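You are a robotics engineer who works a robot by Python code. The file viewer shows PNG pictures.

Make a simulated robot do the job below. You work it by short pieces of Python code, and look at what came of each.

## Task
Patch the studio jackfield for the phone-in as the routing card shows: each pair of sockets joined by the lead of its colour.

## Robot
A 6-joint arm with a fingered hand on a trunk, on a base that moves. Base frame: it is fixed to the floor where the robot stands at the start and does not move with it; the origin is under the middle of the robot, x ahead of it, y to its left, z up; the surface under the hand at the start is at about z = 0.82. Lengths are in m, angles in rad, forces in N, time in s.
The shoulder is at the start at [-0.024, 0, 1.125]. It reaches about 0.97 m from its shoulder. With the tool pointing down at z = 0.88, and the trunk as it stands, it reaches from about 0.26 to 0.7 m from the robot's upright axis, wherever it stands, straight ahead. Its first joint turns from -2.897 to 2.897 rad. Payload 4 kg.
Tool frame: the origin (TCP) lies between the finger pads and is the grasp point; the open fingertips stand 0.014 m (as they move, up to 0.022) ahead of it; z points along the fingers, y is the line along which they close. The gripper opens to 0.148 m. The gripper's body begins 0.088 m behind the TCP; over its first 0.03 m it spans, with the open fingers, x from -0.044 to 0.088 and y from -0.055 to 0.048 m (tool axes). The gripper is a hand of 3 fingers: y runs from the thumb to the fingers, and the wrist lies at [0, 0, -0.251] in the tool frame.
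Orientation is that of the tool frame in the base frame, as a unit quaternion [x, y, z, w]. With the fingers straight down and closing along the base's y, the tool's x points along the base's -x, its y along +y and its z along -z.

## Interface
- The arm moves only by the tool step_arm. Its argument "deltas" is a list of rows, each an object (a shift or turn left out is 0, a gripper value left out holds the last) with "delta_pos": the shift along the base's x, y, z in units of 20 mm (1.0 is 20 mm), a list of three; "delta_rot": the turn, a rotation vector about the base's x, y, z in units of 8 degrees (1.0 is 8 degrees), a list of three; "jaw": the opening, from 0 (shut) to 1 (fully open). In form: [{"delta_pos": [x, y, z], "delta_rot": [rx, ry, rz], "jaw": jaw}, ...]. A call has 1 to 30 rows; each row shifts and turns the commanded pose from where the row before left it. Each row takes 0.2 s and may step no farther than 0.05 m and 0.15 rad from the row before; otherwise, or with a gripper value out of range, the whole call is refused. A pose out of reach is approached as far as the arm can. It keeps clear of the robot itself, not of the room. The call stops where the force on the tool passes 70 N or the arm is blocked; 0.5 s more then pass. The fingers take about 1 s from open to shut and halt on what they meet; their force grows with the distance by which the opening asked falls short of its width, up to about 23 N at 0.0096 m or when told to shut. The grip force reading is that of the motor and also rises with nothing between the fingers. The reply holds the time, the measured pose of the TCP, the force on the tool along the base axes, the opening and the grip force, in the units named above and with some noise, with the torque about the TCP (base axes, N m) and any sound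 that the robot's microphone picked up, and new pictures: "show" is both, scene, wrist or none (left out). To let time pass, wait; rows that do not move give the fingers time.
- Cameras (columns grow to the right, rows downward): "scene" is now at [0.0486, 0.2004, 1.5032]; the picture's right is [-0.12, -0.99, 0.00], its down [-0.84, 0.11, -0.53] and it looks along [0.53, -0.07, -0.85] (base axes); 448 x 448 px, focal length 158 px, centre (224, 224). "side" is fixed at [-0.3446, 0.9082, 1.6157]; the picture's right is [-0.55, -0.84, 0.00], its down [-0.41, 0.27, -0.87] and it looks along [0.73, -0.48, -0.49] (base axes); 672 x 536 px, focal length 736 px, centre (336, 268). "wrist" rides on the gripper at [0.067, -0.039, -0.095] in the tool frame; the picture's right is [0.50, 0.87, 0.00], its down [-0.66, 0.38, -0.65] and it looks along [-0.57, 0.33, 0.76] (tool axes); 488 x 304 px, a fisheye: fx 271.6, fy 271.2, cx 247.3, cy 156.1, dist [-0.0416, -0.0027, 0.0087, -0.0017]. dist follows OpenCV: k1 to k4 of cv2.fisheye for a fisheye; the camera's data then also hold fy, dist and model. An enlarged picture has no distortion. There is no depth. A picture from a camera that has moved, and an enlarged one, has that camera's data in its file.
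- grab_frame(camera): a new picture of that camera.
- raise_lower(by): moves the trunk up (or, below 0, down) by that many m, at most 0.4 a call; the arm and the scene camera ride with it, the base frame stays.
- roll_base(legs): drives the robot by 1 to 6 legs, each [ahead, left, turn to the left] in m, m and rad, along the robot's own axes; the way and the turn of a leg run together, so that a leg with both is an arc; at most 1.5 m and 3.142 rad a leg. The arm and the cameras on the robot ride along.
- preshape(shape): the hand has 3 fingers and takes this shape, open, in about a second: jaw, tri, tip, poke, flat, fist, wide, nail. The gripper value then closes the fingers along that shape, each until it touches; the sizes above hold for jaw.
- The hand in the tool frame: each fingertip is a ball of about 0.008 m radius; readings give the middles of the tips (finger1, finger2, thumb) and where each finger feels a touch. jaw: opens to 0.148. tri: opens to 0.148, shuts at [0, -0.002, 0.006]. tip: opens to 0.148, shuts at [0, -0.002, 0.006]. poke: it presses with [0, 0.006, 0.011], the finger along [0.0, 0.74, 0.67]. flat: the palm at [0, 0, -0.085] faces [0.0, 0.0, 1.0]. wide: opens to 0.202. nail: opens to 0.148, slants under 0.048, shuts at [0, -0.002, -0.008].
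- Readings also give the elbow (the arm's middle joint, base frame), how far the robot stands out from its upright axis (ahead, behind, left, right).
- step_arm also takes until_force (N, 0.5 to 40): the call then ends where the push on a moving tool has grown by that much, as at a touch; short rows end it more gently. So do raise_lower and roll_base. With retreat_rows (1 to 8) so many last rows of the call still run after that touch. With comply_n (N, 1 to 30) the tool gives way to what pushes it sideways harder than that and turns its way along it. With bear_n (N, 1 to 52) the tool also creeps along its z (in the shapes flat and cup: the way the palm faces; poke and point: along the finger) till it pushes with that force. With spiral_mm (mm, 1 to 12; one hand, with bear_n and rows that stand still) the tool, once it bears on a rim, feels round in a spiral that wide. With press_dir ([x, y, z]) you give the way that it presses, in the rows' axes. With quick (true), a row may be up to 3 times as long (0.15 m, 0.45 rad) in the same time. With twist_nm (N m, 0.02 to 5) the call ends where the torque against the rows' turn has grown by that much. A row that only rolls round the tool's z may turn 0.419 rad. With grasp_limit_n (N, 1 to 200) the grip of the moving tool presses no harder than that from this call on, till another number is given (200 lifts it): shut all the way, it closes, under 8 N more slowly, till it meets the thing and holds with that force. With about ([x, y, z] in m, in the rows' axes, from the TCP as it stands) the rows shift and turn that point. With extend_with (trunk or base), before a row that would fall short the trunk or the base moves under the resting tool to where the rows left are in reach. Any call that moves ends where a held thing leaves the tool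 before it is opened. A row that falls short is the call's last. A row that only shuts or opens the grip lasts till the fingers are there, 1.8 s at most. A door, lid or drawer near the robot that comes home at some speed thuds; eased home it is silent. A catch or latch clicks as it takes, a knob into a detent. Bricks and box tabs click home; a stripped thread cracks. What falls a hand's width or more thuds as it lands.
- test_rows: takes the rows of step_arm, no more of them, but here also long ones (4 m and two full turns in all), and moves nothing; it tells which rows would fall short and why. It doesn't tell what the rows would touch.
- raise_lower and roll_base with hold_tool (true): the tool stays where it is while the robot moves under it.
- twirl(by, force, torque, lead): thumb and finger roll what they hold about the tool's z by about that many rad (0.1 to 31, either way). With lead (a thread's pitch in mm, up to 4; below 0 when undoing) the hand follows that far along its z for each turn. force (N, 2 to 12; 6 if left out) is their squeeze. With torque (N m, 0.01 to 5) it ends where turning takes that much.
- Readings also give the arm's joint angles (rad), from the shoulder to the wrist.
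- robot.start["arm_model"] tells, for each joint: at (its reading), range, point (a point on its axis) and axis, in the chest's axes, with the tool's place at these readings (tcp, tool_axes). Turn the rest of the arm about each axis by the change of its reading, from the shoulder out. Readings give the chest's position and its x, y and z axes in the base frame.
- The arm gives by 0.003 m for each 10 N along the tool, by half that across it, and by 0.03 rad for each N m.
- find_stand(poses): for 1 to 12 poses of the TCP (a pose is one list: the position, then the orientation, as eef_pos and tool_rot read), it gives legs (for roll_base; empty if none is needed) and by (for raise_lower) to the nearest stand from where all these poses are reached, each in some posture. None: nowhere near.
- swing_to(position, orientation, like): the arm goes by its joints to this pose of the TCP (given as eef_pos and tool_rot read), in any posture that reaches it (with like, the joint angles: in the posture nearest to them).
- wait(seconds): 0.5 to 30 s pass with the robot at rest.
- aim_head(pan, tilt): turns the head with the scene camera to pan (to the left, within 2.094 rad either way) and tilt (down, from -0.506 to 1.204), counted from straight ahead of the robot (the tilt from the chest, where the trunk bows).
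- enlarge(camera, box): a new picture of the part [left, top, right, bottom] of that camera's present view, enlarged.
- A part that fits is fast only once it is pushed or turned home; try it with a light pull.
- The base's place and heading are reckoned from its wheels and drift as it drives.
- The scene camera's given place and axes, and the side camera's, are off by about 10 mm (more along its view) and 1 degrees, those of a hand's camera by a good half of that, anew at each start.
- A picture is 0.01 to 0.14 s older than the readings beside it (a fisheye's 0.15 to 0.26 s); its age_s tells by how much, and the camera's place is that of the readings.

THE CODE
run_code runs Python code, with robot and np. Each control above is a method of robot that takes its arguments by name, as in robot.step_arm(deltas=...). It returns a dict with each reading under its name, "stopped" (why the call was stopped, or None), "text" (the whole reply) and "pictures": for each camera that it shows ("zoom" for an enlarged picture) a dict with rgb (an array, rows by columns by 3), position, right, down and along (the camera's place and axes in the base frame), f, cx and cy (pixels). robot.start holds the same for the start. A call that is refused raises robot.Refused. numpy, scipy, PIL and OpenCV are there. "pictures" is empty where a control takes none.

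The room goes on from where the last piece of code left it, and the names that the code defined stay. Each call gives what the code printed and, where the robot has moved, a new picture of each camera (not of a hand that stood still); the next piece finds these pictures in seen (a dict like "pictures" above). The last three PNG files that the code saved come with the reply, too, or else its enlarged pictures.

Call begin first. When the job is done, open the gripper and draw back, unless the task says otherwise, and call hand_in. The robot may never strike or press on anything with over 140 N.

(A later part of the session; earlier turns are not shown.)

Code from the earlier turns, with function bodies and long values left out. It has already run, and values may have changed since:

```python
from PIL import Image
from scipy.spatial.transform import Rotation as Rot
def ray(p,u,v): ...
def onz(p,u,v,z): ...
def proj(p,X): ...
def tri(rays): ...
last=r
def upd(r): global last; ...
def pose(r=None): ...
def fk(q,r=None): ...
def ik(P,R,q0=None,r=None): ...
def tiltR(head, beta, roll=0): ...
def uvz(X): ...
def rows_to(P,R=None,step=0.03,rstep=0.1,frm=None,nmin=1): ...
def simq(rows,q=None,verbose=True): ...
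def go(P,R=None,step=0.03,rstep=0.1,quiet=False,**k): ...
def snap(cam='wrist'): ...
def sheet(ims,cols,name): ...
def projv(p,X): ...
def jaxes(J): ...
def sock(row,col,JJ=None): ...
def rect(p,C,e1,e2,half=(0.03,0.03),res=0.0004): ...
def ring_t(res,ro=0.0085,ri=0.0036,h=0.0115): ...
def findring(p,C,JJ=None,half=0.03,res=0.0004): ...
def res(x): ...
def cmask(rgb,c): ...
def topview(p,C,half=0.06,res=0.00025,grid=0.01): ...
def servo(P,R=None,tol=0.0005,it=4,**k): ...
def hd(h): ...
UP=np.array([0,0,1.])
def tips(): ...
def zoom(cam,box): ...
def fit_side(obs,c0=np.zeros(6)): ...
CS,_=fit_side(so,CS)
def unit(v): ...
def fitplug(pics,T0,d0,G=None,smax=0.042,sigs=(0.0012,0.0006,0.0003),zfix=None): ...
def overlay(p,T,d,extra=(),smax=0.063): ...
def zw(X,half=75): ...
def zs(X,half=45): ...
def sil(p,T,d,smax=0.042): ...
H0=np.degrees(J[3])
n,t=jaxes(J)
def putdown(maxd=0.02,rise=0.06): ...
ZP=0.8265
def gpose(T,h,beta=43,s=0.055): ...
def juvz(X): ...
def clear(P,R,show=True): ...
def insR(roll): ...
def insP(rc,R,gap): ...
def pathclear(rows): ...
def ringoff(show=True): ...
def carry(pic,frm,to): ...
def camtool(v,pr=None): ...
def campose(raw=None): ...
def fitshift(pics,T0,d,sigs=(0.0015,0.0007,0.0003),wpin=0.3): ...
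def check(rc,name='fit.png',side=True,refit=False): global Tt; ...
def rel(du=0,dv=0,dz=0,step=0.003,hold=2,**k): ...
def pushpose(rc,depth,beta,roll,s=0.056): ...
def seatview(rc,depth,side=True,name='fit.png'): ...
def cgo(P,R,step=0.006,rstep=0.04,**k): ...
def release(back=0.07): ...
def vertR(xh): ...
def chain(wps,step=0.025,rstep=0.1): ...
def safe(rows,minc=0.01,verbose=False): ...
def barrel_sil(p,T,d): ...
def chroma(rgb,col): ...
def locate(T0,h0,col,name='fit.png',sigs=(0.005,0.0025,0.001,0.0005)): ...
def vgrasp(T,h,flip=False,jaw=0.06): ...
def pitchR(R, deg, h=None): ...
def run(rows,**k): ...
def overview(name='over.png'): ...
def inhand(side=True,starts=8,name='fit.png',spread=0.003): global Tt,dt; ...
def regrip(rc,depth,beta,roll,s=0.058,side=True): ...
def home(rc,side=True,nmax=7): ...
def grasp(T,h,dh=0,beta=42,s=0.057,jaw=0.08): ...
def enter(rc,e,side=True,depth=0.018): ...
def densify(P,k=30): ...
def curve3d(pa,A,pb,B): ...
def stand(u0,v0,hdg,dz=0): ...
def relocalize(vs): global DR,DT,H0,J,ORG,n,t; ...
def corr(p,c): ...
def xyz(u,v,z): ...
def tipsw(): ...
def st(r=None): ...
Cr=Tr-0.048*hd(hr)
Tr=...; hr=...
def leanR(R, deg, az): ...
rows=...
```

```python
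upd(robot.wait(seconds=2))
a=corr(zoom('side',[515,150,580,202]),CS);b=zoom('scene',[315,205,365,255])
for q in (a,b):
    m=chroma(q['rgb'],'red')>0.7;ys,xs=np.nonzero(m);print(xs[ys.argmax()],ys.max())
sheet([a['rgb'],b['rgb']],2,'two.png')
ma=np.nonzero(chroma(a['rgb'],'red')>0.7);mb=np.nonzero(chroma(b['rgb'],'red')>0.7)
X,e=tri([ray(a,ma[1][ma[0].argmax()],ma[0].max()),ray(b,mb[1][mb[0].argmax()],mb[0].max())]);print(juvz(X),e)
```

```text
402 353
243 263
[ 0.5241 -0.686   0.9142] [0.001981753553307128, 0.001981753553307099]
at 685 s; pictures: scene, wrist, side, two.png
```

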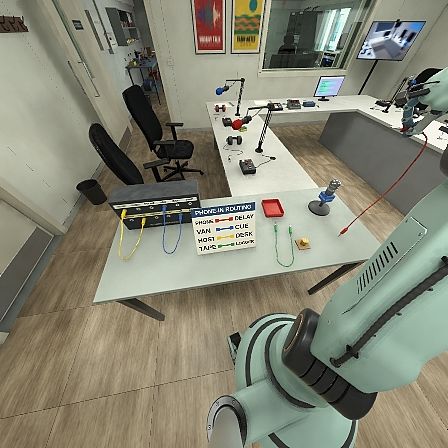

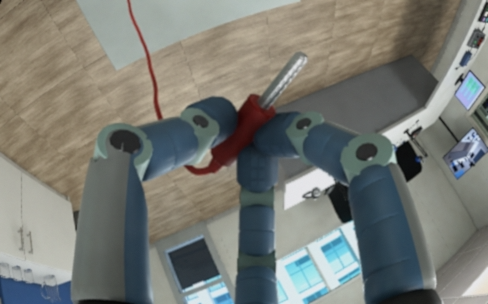

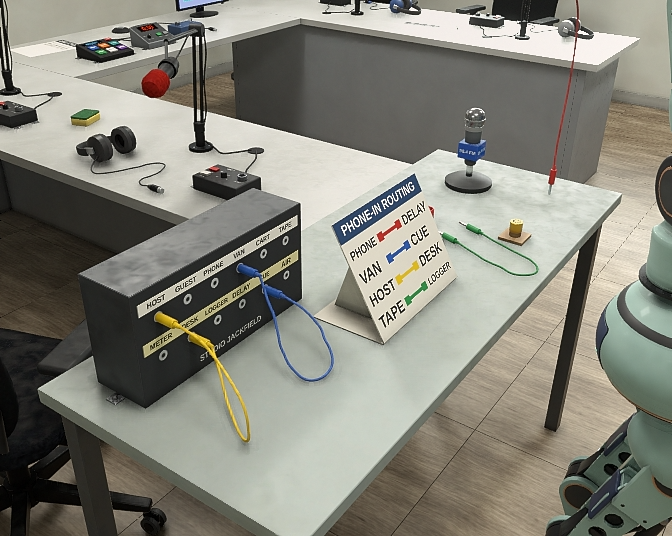

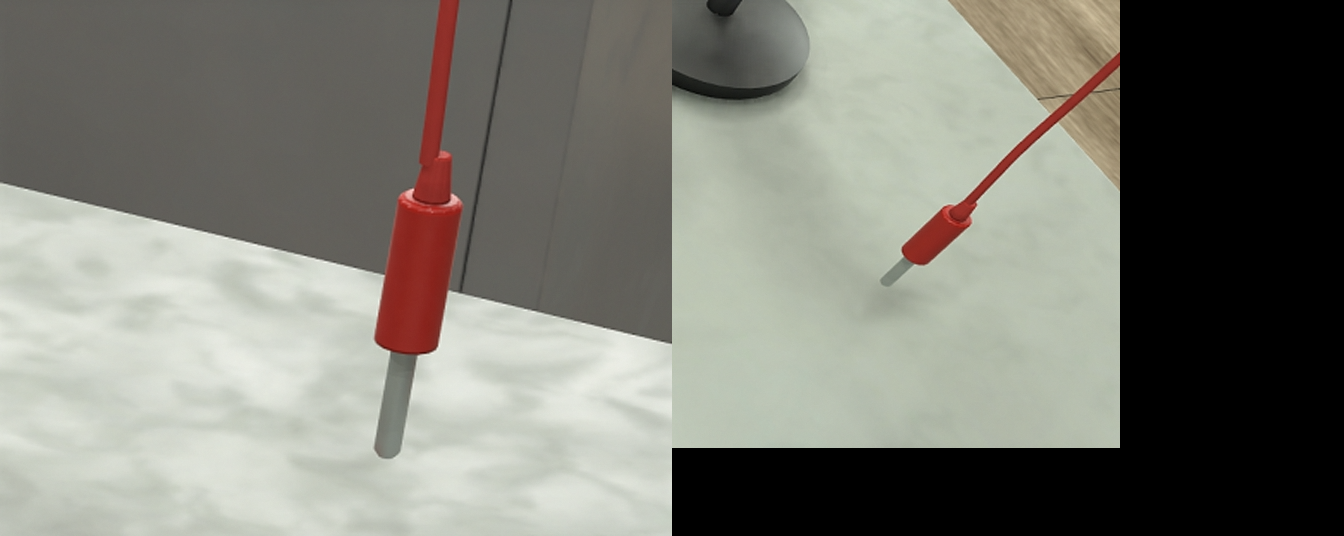

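```python
def carryR(u,v,h,lean,flip=True):
    X=xyz(u,v,0)-np.r_[last['robot x, y, heading'][:2],0]
    return leanR(vertR(H0+h+(0 if flip else 180)),lean,np.degrees(np.arctan2(X[1],X[0])))
wps=[(0.53,-0.62,1.37,35,15),(0.535,-0.42,1.37,10,0),(0.535,-0.22,1.37,0,0),(0.535,-0.05,1.37,0,0),(0.535,0.10,1.37,0,10),(0.56,0.25,1.36,10,30),(0.60,0.36,1.35,20,48)]
rows=chain([(xyz(u,v,z),carryR(u,v,h,l)) for u,v,z,h,l in wps],step=0.008,rstep=0.04)
print(len(rows));safe(rows,verbose=True)
coarse=chain([(xyz(u,v,z),carryR(u,v,h,l)) for u,v,z,h,l in wps],step=0.05,rstep=0.15);print(len(coarse))
print(robot.test_rows(deltas=coarse[:30])['text'])
```

```text
136
path clearance {'table': (0.504, 'f2d'), 'card': (0.353, 'f1t'), 'box': (0.35, 'f2t'), (1, 5): (0.486, 'f1t'), (1, 2): (0.448, 'f2d'), (0, 1): (0.373, 'f2d'), (0, 4): (0.409, 'f1t')}
[[ 0.9562  0.2247  0.      1.1585  0.0822  1.2094 -0.068   0.    ]
 [ 0.7971  0.1241  0.      1.1948  0.0344  1.6409  0.5421  0.    ]
 [ 0.428  -0.016   0.      1.343   0.0385  1.7312  1.1788  0.    ]
 [-0.0684 -0.0372  0.      1.3595 -0.0063  1.7279  1.7709  0.    ]
 [-0.4753  0.1147  0.      1.1819 -0.0337  1.6996  2.1707  0.    ]
 [-0.7282  0.264   0.      1.0483 -0.0691  1.4113  2.3321  0.    ]
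 [-0.8305  0.4354  0.      0.9987 -0.096   0.8706  2.2239  0.    ]
 [-0.836   0.4701  0.      0.9815 -0.0933  0.7909  2.1945  0.    ]]
ik err 0.0 min|q5| 0.79 end q [-0.84  0.47  0.    0.98 -0.09  0.79  2.19]
26
every row is in reach
fingertips at the last pose, as now bent (base frame): [[0.436, 0.55, 1.349], [0.429, 0.546, 1.342], [0.417, 0.565, 1.354]]
at 685 s; pictures: scene, wrist, side
```

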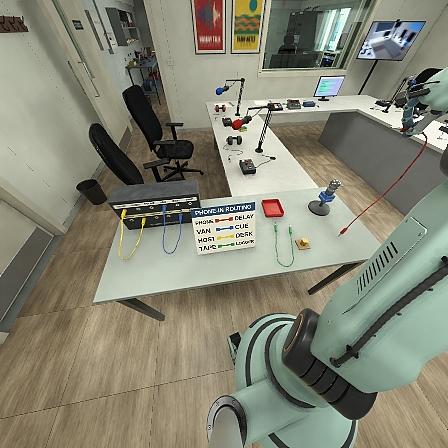

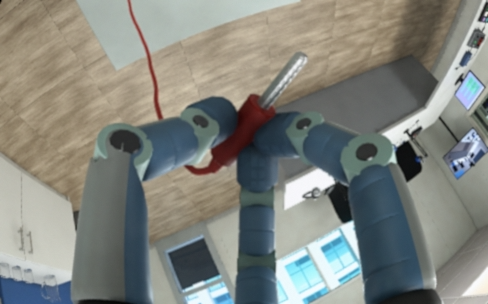

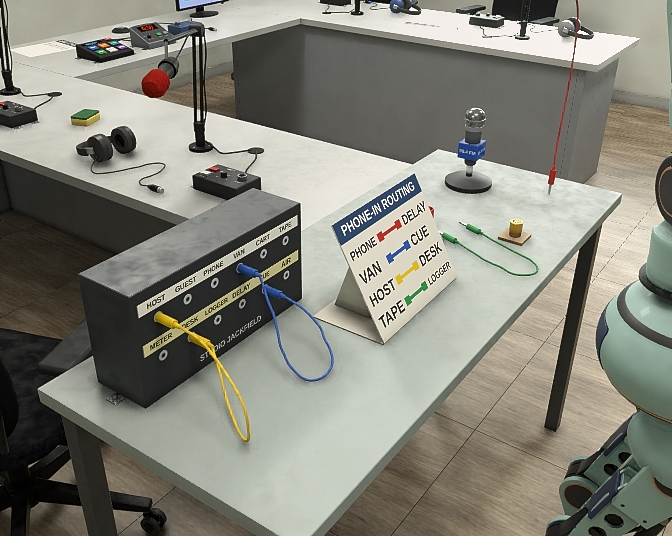

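```python
run(rows);st();upd(robot.wait(seconds=3))
upd(robot.aim_head(pan=0.45,tilt=0.9))
def hangpos(col):
    a=corr(robot.grab_frame(camera='side')['pictures']['side'],CS);p,_=pose()
    pts=np.array([p*[1,1,0]+[0,0,z] for z in (0.85,)])
    return a
robot.enlarge(camera='side',box=[130,280,430,520]);
```

```text
uvz [0.6004 0.357  1.3484] F [-1.1 -0.1 -1. ] w 0.0162 gf 17.7 q [-0.833, 0.463, 0.0, 0.997, -0.086, 0.782, 2.185]
   > touch: [-, -, [-0.0002, -0.0128, 0.0065]]
at 719 s; pictures: scene, wrist, side, 804_zoom.png
```

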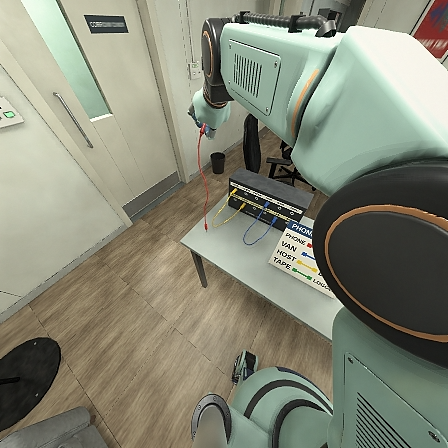

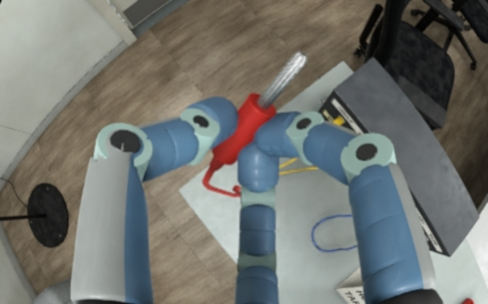

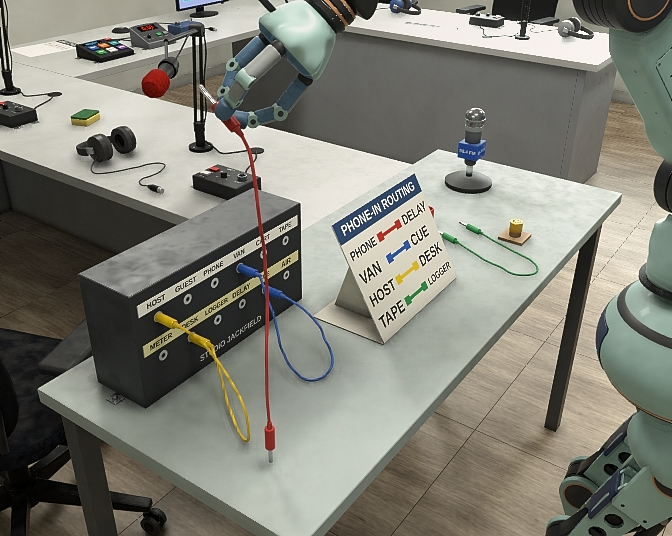

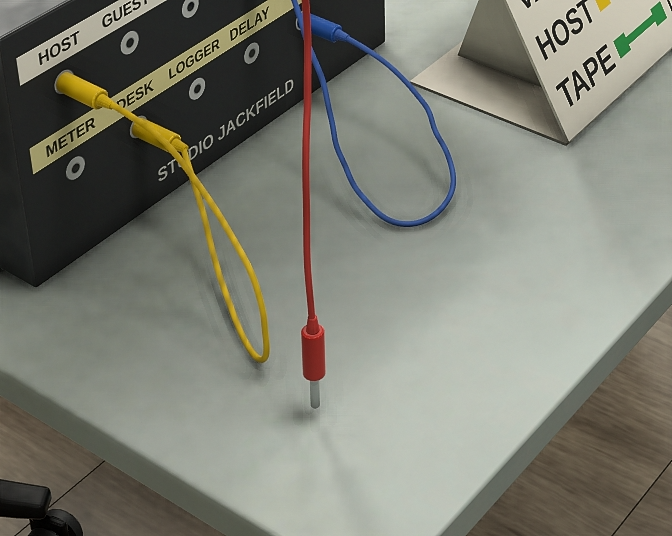

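```python
wps=[(0.61,0.335,1.345,20,46),(0.61,0.335,1.332,20,46),(0.565,0.285,1.28,15,35),(0.54,0.22,1.17,5,15),(0.535,0.17,1.03,-10,0),(0.54,0.135,0.90,-15,0)]
rows=chain([(xyz(u,v,z),carryR(u,v,h,l)) for u,v,z,h,l in wps],step=0.007,rstep=0.04)
if safe(rows): run(rows+[{}]);st()
overview()
```

```text
path clearance {'table': (0.068, 'f1t'), 'card': (0.083, 'f1k'), 'box': (0.15, 'cam'), (1, 5): (0.136, 'cam'), (1, 2): (0.159, 'cam'), (0, 1): (0.182, 'cam'), (0, 4): (0.082, 'cam')}
ik err 0.0 min|q5| 0.69 end q [-0.63  0.72  0.    1.66 -0.08  0.69  2.66]
uvz [0.5369 0.1366 0.9005] F [ 0.7 -0.1 -0.5] w 0.0163 gf 17.7 q [-0.642, 0.721, 0.0, 1.655, -0.093, 0.698, 2.679]
   > touch: [-, -, [-0.0003, -0.012, 0.0064]]
at 737 s; pictures: scene, wrist, side, over.png
```

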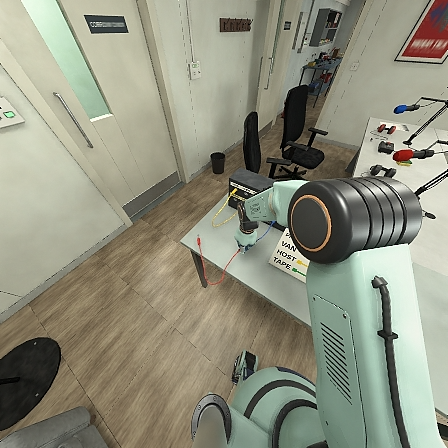

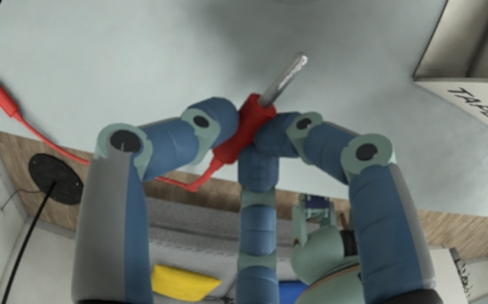

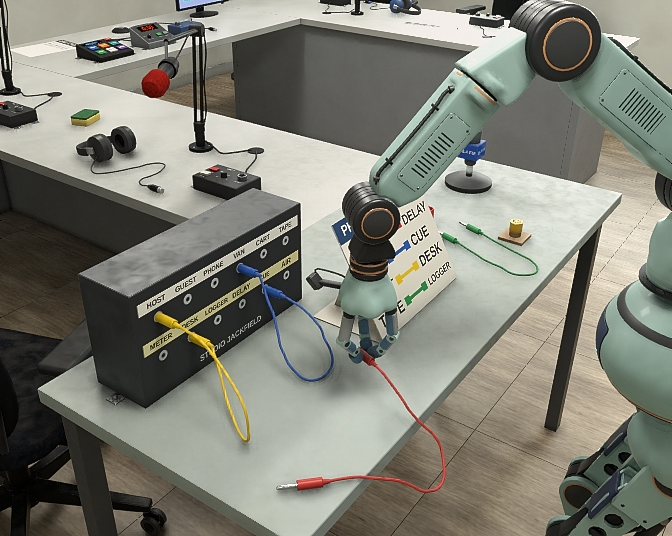

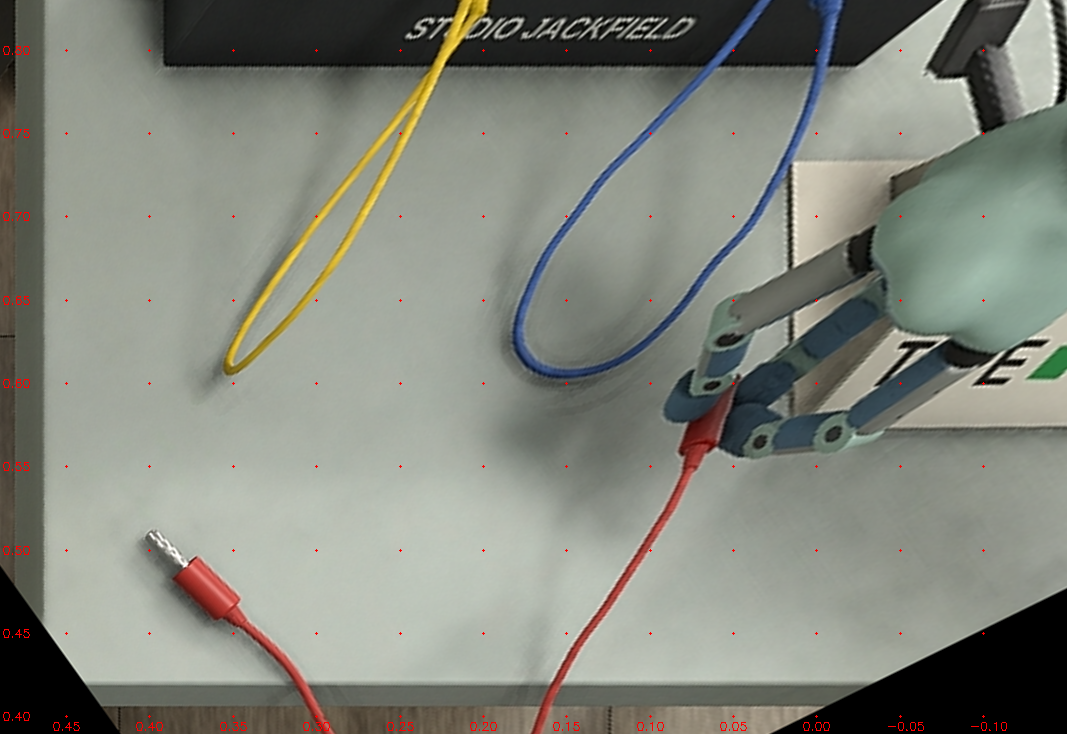

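```python
rows=chain([(xyz(0.575,0.215,0.87),vertR(H0-12)),(xyz(0.575,0.22,0.85),vertR(H0-12))],step=0.006,rstep=0.04)
if safe(rows):
    run(rows+[{}]);overview('a.png')
```

```text
path clearance {'table': (0.018, 'f1t'), 'card': (0.088, 'f1k'), 'box': (0.116, 'cam'), (1, 5): (0.131, 'f1k'), (1, 2): (0.065, 'cam'), (0, 1): (0.091, 'cam'), (0, 4): (0.078, 'cam')}
ik err 0.0 min|q5| 0.7 end q [-0.69  1.    0.    1.24 -0.08  0.84  2.65]
at 741 s; pictures: scene, wrist, side, a.png
```

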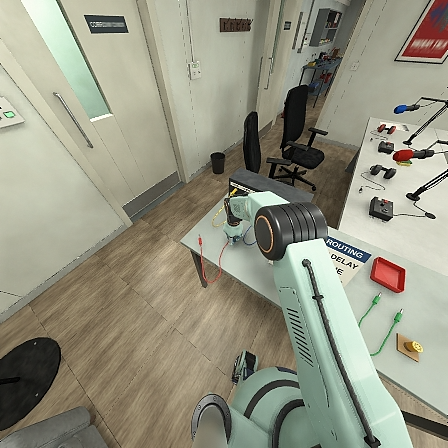

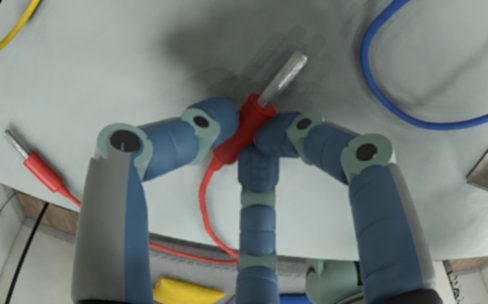

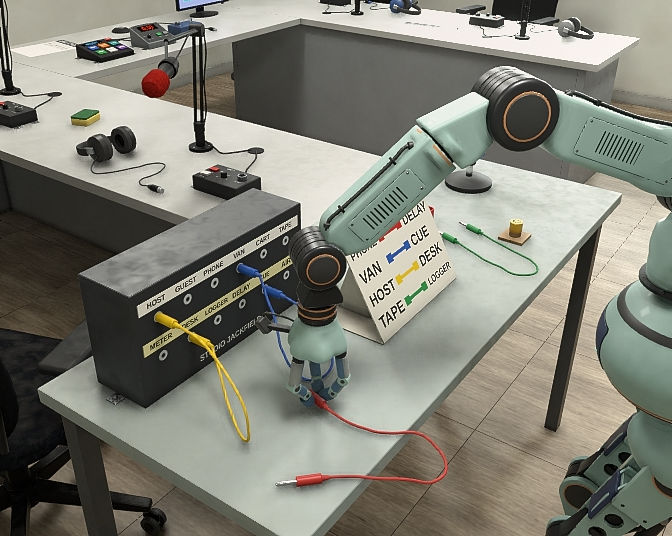

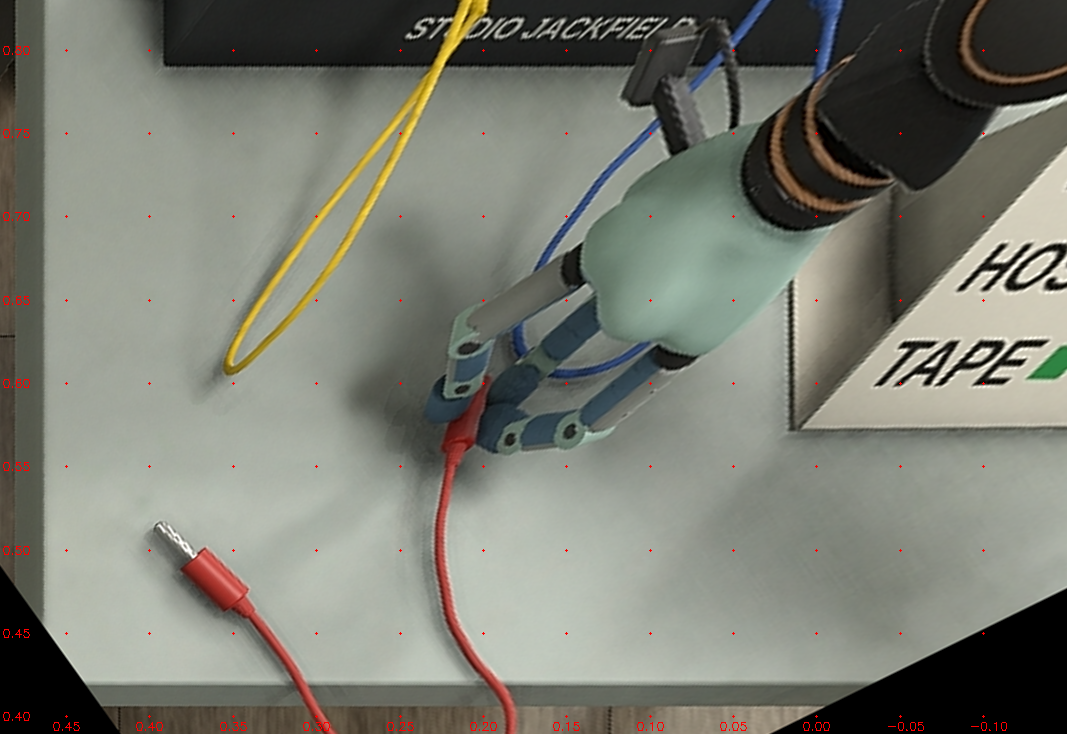

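```python
import inspect
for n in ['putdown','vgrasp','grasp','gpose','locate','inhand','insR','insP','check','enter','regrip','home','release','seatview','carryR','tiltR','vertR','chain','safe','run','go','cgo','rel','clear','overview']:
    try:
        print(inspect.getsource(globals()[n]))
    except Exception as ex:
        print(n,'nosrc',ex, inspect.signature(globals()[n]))
st()
```

```text
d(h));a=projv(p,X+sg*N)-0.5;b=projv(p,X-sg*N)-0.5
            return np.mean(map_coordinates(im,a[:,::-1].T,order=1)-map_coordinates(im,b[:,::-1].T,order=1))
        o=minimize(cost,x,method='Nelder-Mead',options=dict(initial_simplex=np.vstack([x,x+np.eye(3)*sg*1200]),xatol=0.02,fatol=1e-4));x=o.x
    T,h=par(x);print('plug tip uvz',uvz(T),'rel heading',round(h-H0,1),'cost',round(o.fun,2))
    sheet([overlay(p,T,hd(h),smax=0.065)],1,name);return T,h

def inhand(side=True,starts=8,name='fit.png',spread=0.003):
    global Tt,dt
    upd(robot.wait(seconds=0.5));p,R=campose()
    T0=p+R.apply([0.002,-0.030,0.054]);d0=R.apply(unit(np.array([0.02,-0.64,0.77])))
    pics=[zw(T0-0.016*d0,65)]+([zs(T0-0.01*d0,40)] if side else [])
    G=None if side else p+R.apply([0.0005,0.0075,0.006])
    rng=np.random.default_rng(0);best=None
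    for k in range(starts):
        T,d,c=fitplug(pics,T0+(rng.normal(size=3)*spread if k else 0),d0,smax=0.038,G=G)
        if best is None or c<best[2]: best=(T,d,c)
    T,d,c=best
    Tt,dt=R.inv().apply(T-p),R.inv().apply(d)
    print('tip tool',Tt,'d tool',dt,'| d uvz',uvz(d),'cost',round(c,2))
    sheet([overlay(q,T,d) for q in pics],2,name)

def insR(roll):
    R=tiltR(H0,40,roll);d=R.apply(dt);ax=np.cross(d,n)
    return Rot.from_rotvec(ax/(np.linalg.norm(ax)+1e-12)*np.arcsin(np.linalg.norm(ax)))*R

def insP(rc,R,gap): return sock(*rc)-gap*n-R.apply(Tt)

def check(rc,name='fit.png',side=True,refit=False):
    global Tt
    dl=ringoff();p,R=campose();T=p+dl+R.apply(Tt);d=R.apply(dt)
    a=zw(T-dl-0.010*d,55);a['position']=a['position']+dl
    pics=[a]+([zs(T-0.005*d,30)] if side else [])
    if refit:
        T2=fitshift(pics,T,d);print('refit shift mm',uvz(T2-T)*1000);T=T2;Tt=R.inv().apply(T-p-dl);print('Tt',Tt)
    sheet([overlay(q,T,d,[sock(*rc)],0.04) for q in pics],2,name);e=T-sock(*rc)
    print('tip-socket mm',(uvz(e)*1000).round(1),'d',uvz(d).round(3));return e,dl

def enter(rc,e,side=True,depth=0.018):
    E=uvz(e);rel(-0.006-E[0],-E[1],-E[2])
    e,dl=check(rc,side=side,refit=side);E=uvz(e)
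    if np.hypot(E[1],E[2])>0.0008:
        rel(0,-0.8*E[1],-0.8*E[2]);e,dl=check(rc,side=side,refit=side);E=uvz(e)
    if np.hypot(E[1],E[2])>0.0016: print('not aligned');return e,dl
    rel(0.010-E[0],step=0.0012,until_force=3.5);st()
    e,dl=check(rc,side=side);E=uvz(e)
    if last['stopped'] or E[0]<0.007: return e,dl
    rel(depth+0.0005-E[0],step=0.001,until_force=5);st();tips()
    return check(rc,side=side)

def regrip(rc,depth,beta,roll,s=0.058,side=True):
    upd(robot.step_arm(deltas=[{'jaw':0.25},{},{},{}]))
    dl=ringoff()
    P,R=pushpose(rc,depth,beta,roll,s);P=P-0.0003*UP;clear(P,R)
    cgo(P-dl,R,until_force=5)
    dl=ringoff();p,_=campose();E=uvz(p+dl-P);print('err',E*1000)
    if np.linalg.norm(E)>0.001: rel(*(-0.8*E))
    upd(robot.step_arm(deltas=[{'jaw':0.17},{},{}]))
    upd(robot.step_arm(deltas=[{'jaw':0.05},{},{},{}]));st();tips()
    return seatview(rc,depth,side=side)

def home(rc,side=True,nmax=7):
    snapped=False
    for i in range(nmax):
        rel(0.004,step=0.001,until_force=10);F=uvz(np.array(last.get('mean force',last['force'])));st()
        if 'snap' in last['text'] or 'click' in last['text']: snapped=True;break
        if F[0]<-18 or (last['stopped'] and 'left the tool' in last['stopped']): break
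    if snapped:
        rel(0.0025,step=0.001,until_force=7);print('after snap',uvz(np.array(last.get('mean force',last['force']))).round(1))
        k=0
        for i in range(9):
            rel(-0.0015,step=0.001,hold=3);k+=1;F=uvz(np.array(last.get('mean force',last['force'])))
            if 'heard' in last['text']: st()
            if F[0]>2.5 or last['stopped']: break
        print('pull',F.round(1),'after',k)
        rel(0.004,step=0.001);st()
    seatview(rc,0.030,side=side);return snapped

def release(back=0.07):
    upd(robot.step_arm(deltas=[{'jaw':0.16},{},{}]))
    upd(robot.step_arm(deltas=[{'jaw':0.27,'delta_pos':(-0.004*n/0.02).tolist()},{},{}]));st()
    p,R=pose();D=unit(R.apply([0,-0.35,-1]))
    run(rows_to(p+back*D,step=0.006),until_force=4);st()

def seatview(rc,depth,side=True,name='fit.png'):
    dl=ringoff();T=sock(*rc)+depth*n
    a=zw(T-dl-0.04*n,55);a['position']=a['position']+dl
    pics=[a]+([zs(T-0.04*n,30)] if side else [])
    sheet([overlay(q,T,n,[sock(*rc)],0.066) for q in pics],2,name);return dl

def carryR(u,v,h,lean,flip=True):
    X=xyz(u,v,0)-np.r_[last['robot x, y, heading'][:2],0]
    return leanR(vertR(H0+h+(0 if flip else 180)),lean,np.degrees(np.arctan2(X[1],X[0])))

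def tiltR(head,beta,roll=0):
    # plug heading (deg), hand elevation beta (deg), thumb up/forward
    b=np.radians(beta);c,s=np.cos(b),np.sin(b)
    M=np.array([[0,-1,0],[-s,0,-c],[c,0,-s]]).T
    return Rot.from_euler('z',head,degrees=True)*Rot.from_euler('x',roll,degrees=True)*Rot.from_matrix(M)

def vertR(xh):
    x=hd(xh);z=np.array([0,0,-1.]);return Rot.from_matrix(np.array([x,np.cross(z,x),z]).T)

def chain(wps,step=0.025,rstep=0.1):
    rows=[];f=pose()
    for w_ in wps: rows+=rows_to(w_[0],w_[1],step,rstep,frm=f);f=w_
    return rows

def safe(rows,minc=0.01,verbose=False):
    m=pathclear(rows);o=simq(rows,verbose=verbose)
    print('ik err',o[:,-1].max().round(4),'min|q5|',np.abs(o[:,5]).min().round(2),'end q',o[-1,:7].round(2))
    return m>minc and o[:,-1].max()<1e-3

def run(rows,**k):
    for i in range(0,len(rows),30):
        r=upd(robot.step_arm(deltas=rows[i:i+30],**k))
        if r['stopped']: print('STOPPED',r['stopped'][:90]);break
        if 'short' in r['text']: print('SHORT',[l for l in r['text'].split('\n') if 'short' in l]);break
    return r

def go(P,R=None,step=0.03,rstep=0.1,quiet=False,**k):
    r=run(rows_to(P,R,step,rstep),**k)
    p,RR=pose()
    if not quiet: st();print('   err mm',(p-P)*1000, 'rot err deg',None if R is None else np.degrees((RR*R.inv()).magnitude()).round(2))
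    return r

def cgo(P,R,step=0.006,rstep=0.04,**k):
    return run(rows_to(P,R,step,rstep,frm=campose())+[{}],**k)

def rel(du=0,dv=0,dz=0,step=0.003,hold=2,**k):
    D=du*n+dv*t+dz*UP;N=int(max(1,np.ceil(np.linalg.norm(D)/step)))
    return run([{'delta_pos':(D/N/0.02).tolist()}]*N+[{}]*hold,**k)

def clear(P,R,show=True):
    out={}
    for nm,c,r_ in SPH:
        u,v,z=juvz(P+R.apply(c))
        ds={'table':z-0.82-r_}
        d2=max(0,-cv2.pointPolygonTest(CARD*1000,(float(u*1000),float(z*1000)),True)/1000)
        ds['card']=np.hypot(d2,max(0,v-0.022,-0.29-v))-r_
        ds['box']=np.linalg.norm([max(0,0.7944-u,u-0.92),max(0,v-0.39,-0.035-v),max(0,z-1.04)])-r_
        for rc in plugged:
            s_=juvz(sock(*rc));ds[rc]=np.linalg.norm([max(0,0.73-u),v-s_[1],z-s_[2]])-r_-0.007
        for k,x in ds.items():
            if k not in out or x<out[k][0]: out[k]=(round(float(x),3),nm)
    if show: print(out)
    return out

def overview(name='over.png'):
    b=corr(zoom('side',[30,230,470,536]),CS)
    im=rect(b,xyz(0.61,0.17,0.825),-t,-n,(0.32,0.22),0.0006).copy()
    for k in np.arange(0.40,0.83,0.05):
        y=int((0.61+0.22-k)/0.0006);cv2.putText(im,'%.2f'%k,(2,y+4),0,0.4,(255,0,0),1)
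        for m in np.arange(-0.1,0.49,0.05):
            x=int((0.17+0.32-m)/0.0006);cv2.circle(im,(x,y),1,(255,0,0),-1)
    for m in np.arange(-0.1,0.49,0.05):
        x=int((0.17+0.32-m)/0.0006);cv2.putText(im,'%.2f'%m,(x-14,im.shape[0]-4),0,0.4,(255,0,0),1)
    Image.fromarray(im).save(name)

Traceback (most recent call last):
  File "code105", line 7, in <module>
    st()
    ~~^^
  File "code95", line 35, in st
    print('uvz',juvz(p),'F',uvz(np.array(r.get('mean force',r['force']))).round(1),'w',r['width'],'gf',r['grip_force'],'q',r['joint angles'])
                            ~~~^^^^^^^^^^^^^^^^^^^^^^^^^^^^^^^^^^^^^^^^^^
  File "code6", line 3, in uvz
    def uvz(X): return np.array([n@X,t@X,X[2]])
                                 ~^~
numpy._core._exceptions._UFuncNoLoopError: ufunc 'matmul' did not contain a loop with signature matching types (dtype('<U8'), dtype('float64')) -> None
at 741 s; pictures: none, as the robot has not moved
```

```python
n=np.array([t[1],-t[0],0.0]);print(n,hd(H0),t,H0)
st()
```

```text
[0.9285 0.3714 0.    ] [0.9285 0.3714 0.    ] [-0.3714  0.9285  0.    ] 21.79997258704924
uvz [0.5756 0.2199 0.8486] F [-0.5  0.3  0.2] w 0.0163 gf 17.5 q [-0.688, 1.002, 0.0, 1.234, -0.077, 0.836, 2.66]
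   > touch: [-, -, [-0.0006, -0.0123, 0.006]]
at 741 s; pictures: none, as the robot has not moved
```

```python
putdown(maxd=0.02,rise=0.10);overview()
```

```text
STOPPED stopped in row 12: the force on the tool changed by as much as was asked; the commanded po
uvz [0.5745 0.2191 0.837 ] F [ 0.4  0.3 -0.1] w 0.0162 gf 17.6 q [-0.686, 1.023, 0.0, 1.232, -0.077, 0.819, 2.66]
   > touch: [-, -, [-0.0003, -0.0111, 0.0058]]
   > stopped in row 12: the force on the tool changed by as much as was asked; the commanded pose now lies on the row's line, as far al
uvz [0.5739 0.2195 0.9379] F [ 0.4 -0.1  0. ] w 0.0365 gf 0.1 q [-0.696, 0.852, 0.0, 1.253, -0.07, 0.965, 2.656]
at 748 s; pictures: scene, wrist, side, over.png
```

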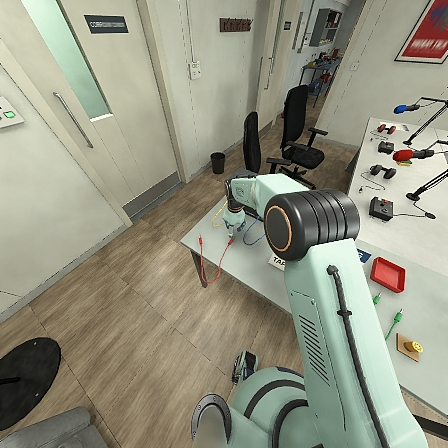

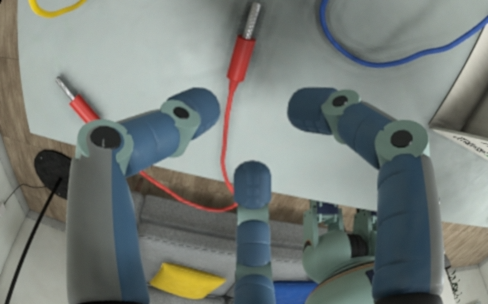

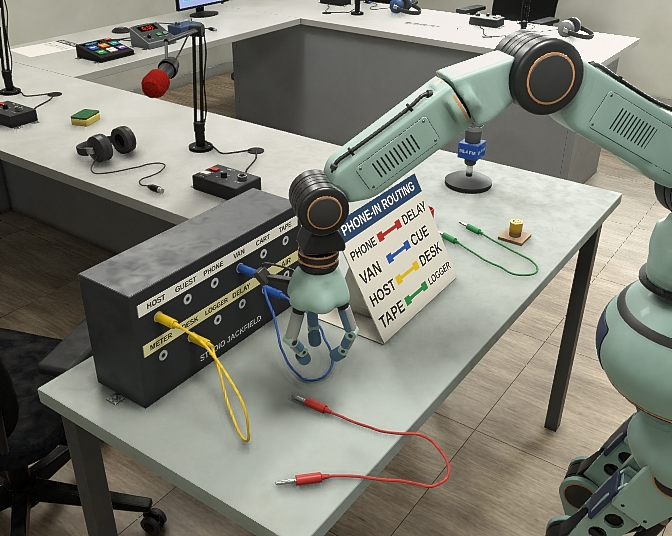

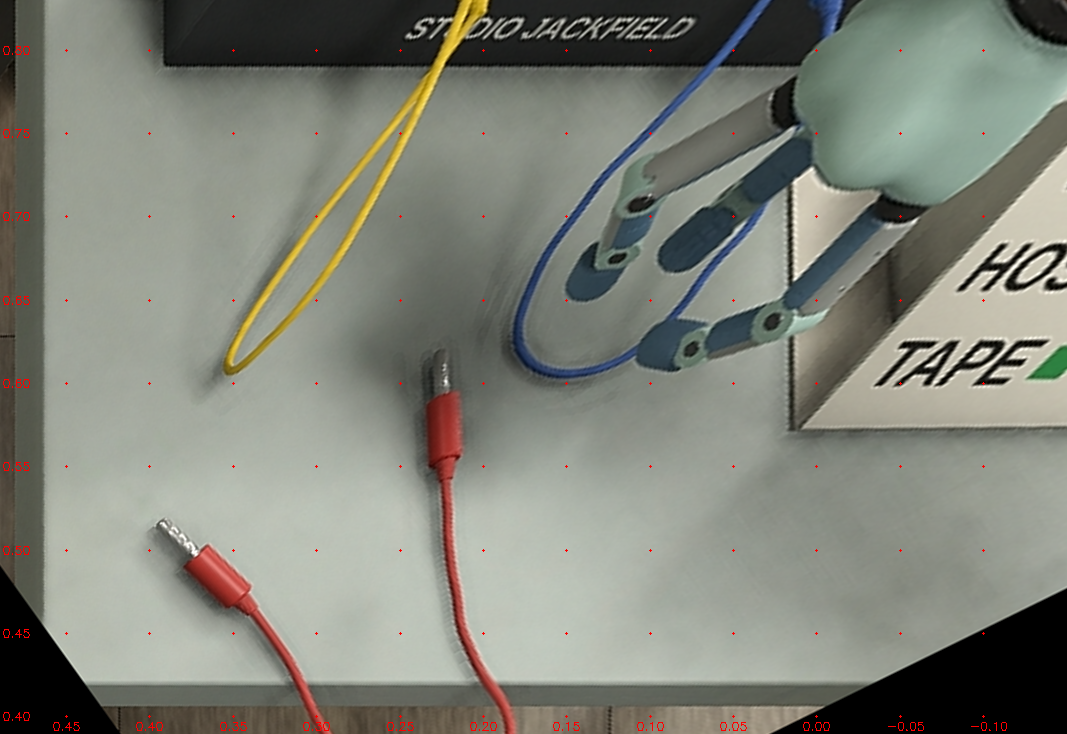

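```python
T=xyz(0.622,0.226,ZP);h=H0+2
Pg,Rg=gpose(T,h,beta=43,s=0.056)
Pm=xyz(0.55,0.22,0.97)
rows=chain([(Pm,vertR(H0+30)),(Pm,vertR(H0+100)),(Pm,vertR(H0+180)),(Pg+0.10*UP,Rg),(Pg+0.028*UP,Rg)],step=0.02,rstep=0.13)
print(len(rows))
if safe(rows):
    run(rows);st();upd(robot.wait(seconds=0.5));T,h=locate(T,h,'red')
```

```text
45
path clearance {'table': (0.031, 'f1t'), 'card': (0.147, 'cam'), 'box': (0.125, 'cam'), (1, 5): (0.162, 'f1k'), (1, 2): (0.138, 'cam'), (0, 1): (0.107, 'cam'), (0, 4): (0.107, 'f1k')}
ik err 0.0 min|q5| 0.75 end q [-0.95  0.93  0.    1.71 -1.66  0.75 -0.64]
uvz [0.5675 0.2219 0.8638] F [1.3 0.  0.5] w 0.0365 gf 0.0 q [-0.941, 0.93, 0.0, 1.716, -1.669, 0.738, -0.634]
plug tip uvz [0.6239 0.2204 0.8265] rel heading 1.9 cost -0.61
at 758 s; pictures: scene, wrist, side, fit.png
```

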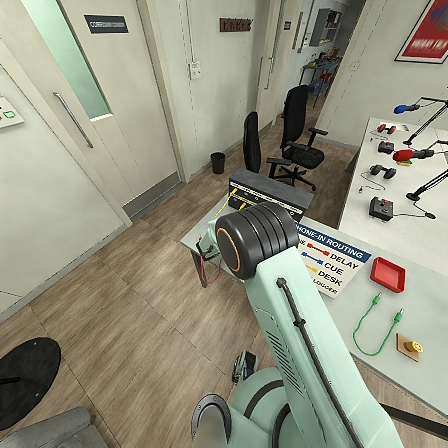

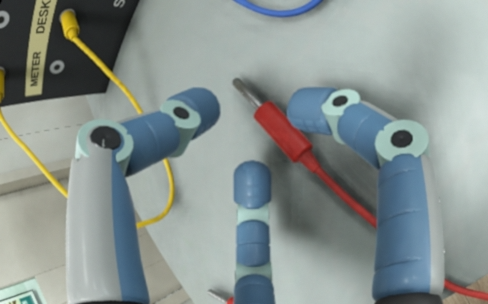

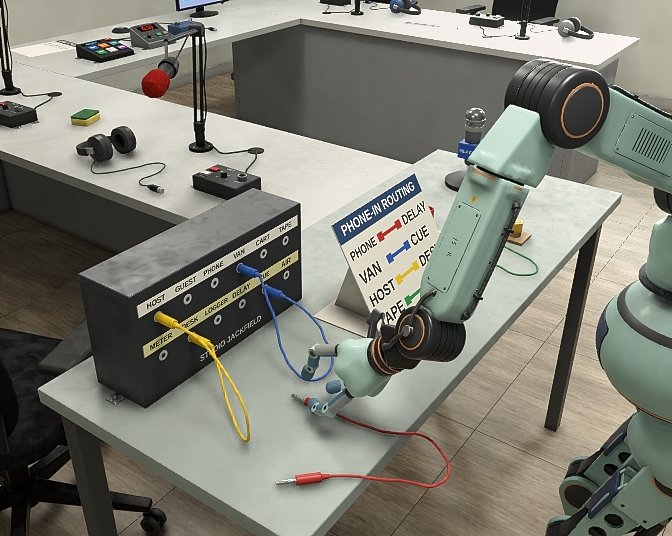

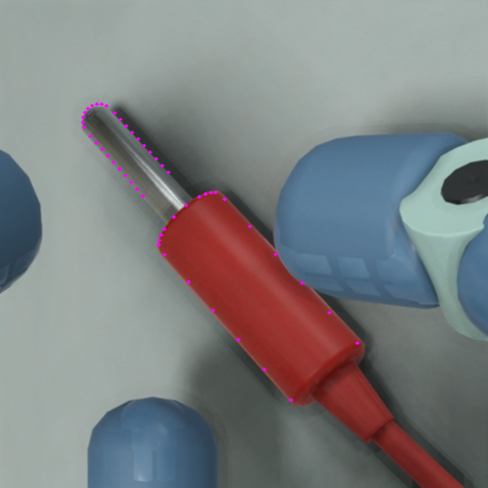

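```python
ok=grasp(T,h)
if ok: inhand()
```

```text
lateral err mm [0.5976 1.1879 0.    ]
STOPPED stopped in row 7: the force on the tool changed by as much as was asked; the commanded pos
[0.83   0.8292 0.8583]
uvz [0.5679 0.2276 0.8368] F [ 0.1  0.1 -0.1] w 0.0197 gf 0.1 q [-0.953, 1.012, 0.0, 1.669, -1.709, 0.777, -0.569]
   > touch: [[0.0067, 0.0053, 0.0039], [-0.0069, 0.0059, 0.0036], -]
w 0.0197 gf 0.1 tips [[0.0129, 0.0056, 0.004], [-0.0141, 0.0065, 0.0036], [0.0004, -0.0128, 0.0038]] r [0.0141 0.0155 0.0128]
uvz [0.5678 0.2277 0.8369] F [0.2 0.1 0.5] w 0.0167 gf 12.2 q [-0.953, 1.012, 0.0, 1.669, -1.709, 0.777, -0.569]
   > touch: [[0.0073, 0.004, 0.0044], [-0.0079, 0.0042, 0.0042], [0.0004, -0.0039, 0.0064]]
w 0.0167 gf 12.2 tips [[0.0118, 0.0039, 0.0035], [-0.013, 0.0045, 0.0041], [0.0, -0.008, 0.0023]] r [0.0124 0.0138 0.008 ]
uvz [0.5674 0.2261 0.8548] F [ 0.2 -0.1 -0.4] w 0.0161 gf 10.9 q [-0.956, 0.972, 0.0, 1.688, -1.686, 0.775, -0.597]
   > touch: [[0.0075, 0.0051, 0.0037], [-0.0069, 0.0055, 0.0043], [-0.0002, -0.0029, 0.0061]]
w 0.0161 gf 10.9 tips [[0.0121, 0.0049, 0.0038], [-0.0129, 0.0049, 0.004], [0.0, -0.008, 0.0023]] r [0.0131 0.0138 0.008 ]
tip tool [-0.0022 -0.0274  0.0509] d tool [-0.051  -0.6133  0.7882] | d uvz [ 0.9942  0.0844 -0.0669] cost -3.33
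at 770 s; pictures: scene, wrist, side, fit.png
```

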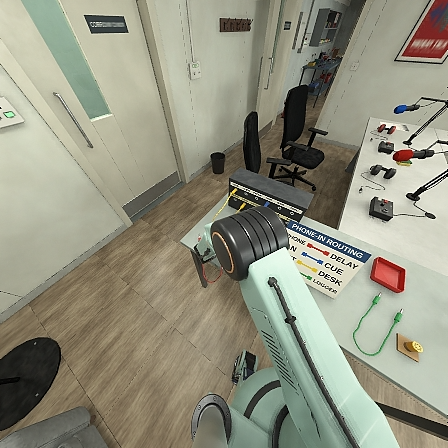

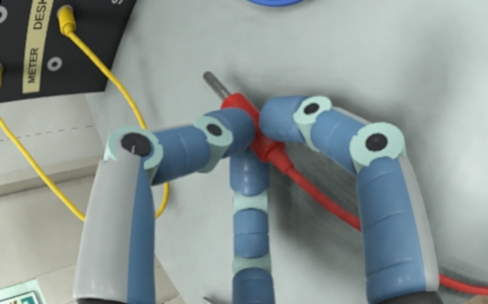

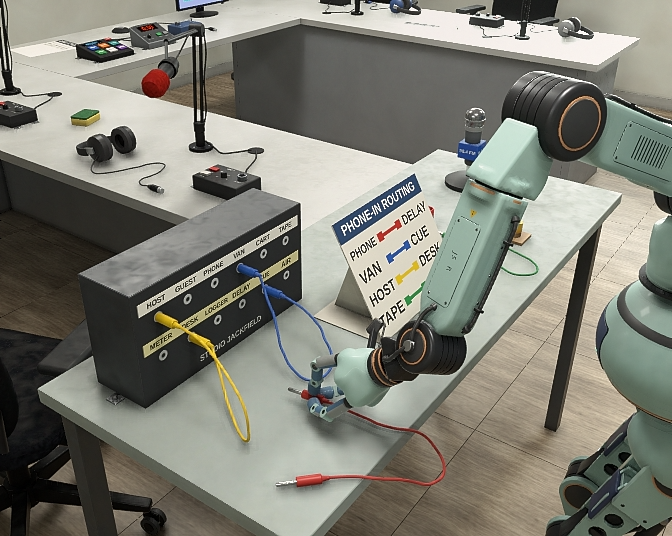

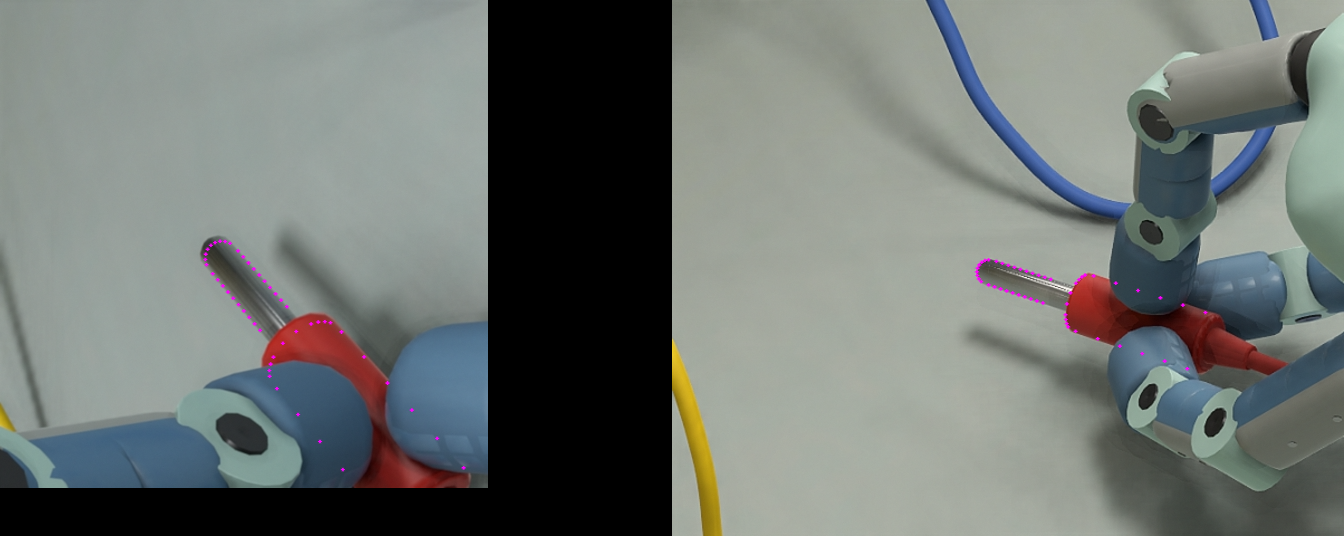

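```python
RC=(1,4)
for roll in (-30,-40,-50,-60,-70):
    R=insR(roll);print(roll)
    clear(insP(RC,R,-0.018),R)
    clear(*pushpose(RC,0.030,32,roll,0.058))
```

```text
-30
{'table': (0.056, 'f2k'), 'card': (0.084, 'f1k'), 'box': (0.019, 'thd'), (1, 5): (0.03, 'f1d'), (1, 2): (0.062, 'f2k'), (0, 1): (0.103, 'palm'), (0, 4): (0.017, 'palm')}
{'table': (0.047, 'f2k'), 'card': (0.076, 'f1k'), 'box': (0.014, 'tht'), (1, 5): (0.022, 'f1k'), (1, 2): (0.068, 'palm'), (0, 1): (0.115, 'palm'), (0, 4): (0.012, 'palm')}
-40
{'table': (0.047, 'f2k'), 'card': (0.09, 'f1k'), 'box': (0.019, 'thd'), (1, 5): (0.034, 'f1d'), (1, 2): (0.053, 'palm'), (0, 1): (0.094, 'palm'), (0, 4): (0.025, 'palm')}
{'table': (0.041, 'f2k'), 'card': (0.081, 'f1k'), 'box': (0.014, 'tht'), (1, 5): (0.026, 'f1d'), (1, 2): (0.058, 'palm'), (0, 1): (0.108, 'palm'), (0, 4): (0.019, 'palm')}
-50
{'table': (0.04, 'f2k'), 'card': (0.097, 'f1k'), 'box': (0.019, 'thd'), (1, 5): (0.039, 'f1d'), (1, 2): (0.042, 'palm'), (0, 1): (0.088, 'palm'), (0, 4): (0.024, 'f1k')}
{'table': (0.035, 'f2k'), 'card': (0.087, 'f1k'), 'box': (0.014, 'tht'), (1, 5): (0.03, 'f1d'), (1, 2): (0.05, 'palm'), (0, 1): (0.102, 'palm'), (0, 4): (0.024, 'cam')}
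-60
{'table': (0.033, 'f2k'), 'card': (0.105, 'f1k'), 'box': (0.019, 'thd'), (1, 5): (0.043, 'f1d'), (1, 2): (0.033, 'palm'), (0, 1): (0.085, 'palm'), (0, 4): (0.021, 'f1k')}
{'table': (0.03, 'f2k'), 'card': (0.093, 'f1k'), 'box': (0.014, 'tht'), (1, 5): (0.035, 'f1d'), (1, 2): (0.042, 'palm'), (0, 1): (0.099, 'palm'), (0, 4): (0.022, 'f1k')}
-70
{'table': (0.027, 'f2k'), 'card': (0.11, 'f1d'), 'box': (0.019, 'thd'), (1, 5): (0.047, 'f1d'), (1, 2): (0.026, 'palm'), (0, 1): (0.085, 'palm'), (0, 4): (0.02, 'f1k')}
{'table': (0.026, 'f2k'), 'card': (0.101, 'f1k'), 'box': (0.014, 'tht'), (1, 5): (0.039, 'f1d'), (1, 2): (0.036, 'palm'), (0, 1): (0.098, 'palm'), (0, 4): (0.017, 'f1k')}
at 770 s; pictures: none, as the robot has not moved
```

```python
ROLL=-50;R=insR(ROLL)
p,R0=pose()
rows=chain([(p+0.035*UP,R0),(insP(RC,R,0.14)+0.06*t,R),(insP(RC,R,0.055)+0.05*t,R)],step=0.008,rstep=0.06)
if safe(rows): run(rows);st();tips()
```

```text
path clearance {'table': (0.026, 'f1t'), 'card': (0.148, 'cam'), 'box': (0.092, 'thd'), (1, 5): (0.105, 'f1t'), (1, 2): (0.048, 'thd'), (0, 1): (0.081, 'thk'), (0, 4): (0.076, 'f1d')}
ik err 0.0 min|q5| 0.77 end q [-0.89  1.32  0.    0.9  -1.33  1.38 -1.85]
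uvz [0.6824 0.2051 0.9059] F [-1.   0.7 -0.1] w 0.017 gf 12.1 q [-0.892, 1.326, 0.0, 0.89, -1.33, 1.389, -1.845]
   > touch: [[0.0073, 0.0052, 0.0043], [-0.0072, 0.0055, 0.0042], [0.0003, -0.0027, 0.006]]
w 0.017 gf 12.1 tips [[0.0122, 0.0045, 0.0034], [-0.0123, 0.0045, 0.0044], [0.0, -0.008, 0.0023]] r [0.013  0.0131 0.008 ]
at 778 s; pictures: scene, wrist, side
```

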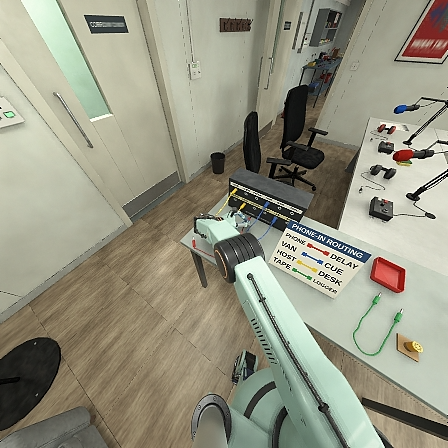

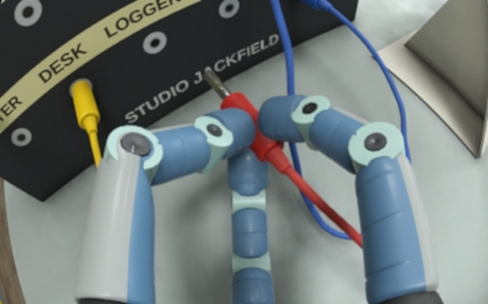

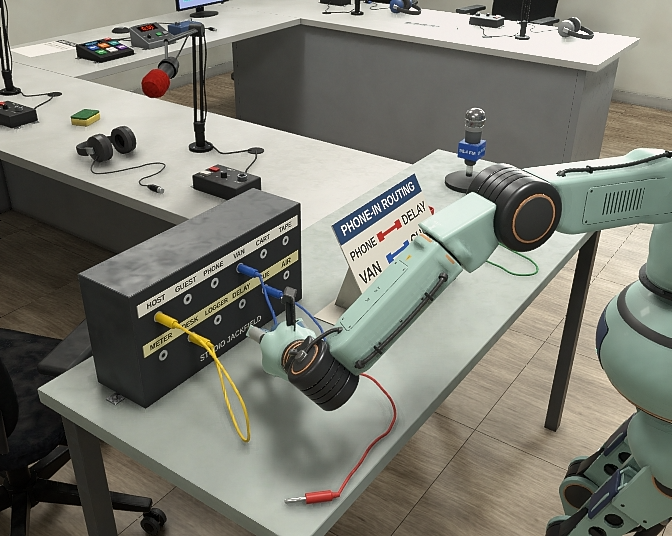

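```python
overview();z_=zoom('side',[200,240,380,420]);Image.fromarray(z_['rgb']).save('z.png')
```

```text
at 778 s; pictures: over.png, z.png
```

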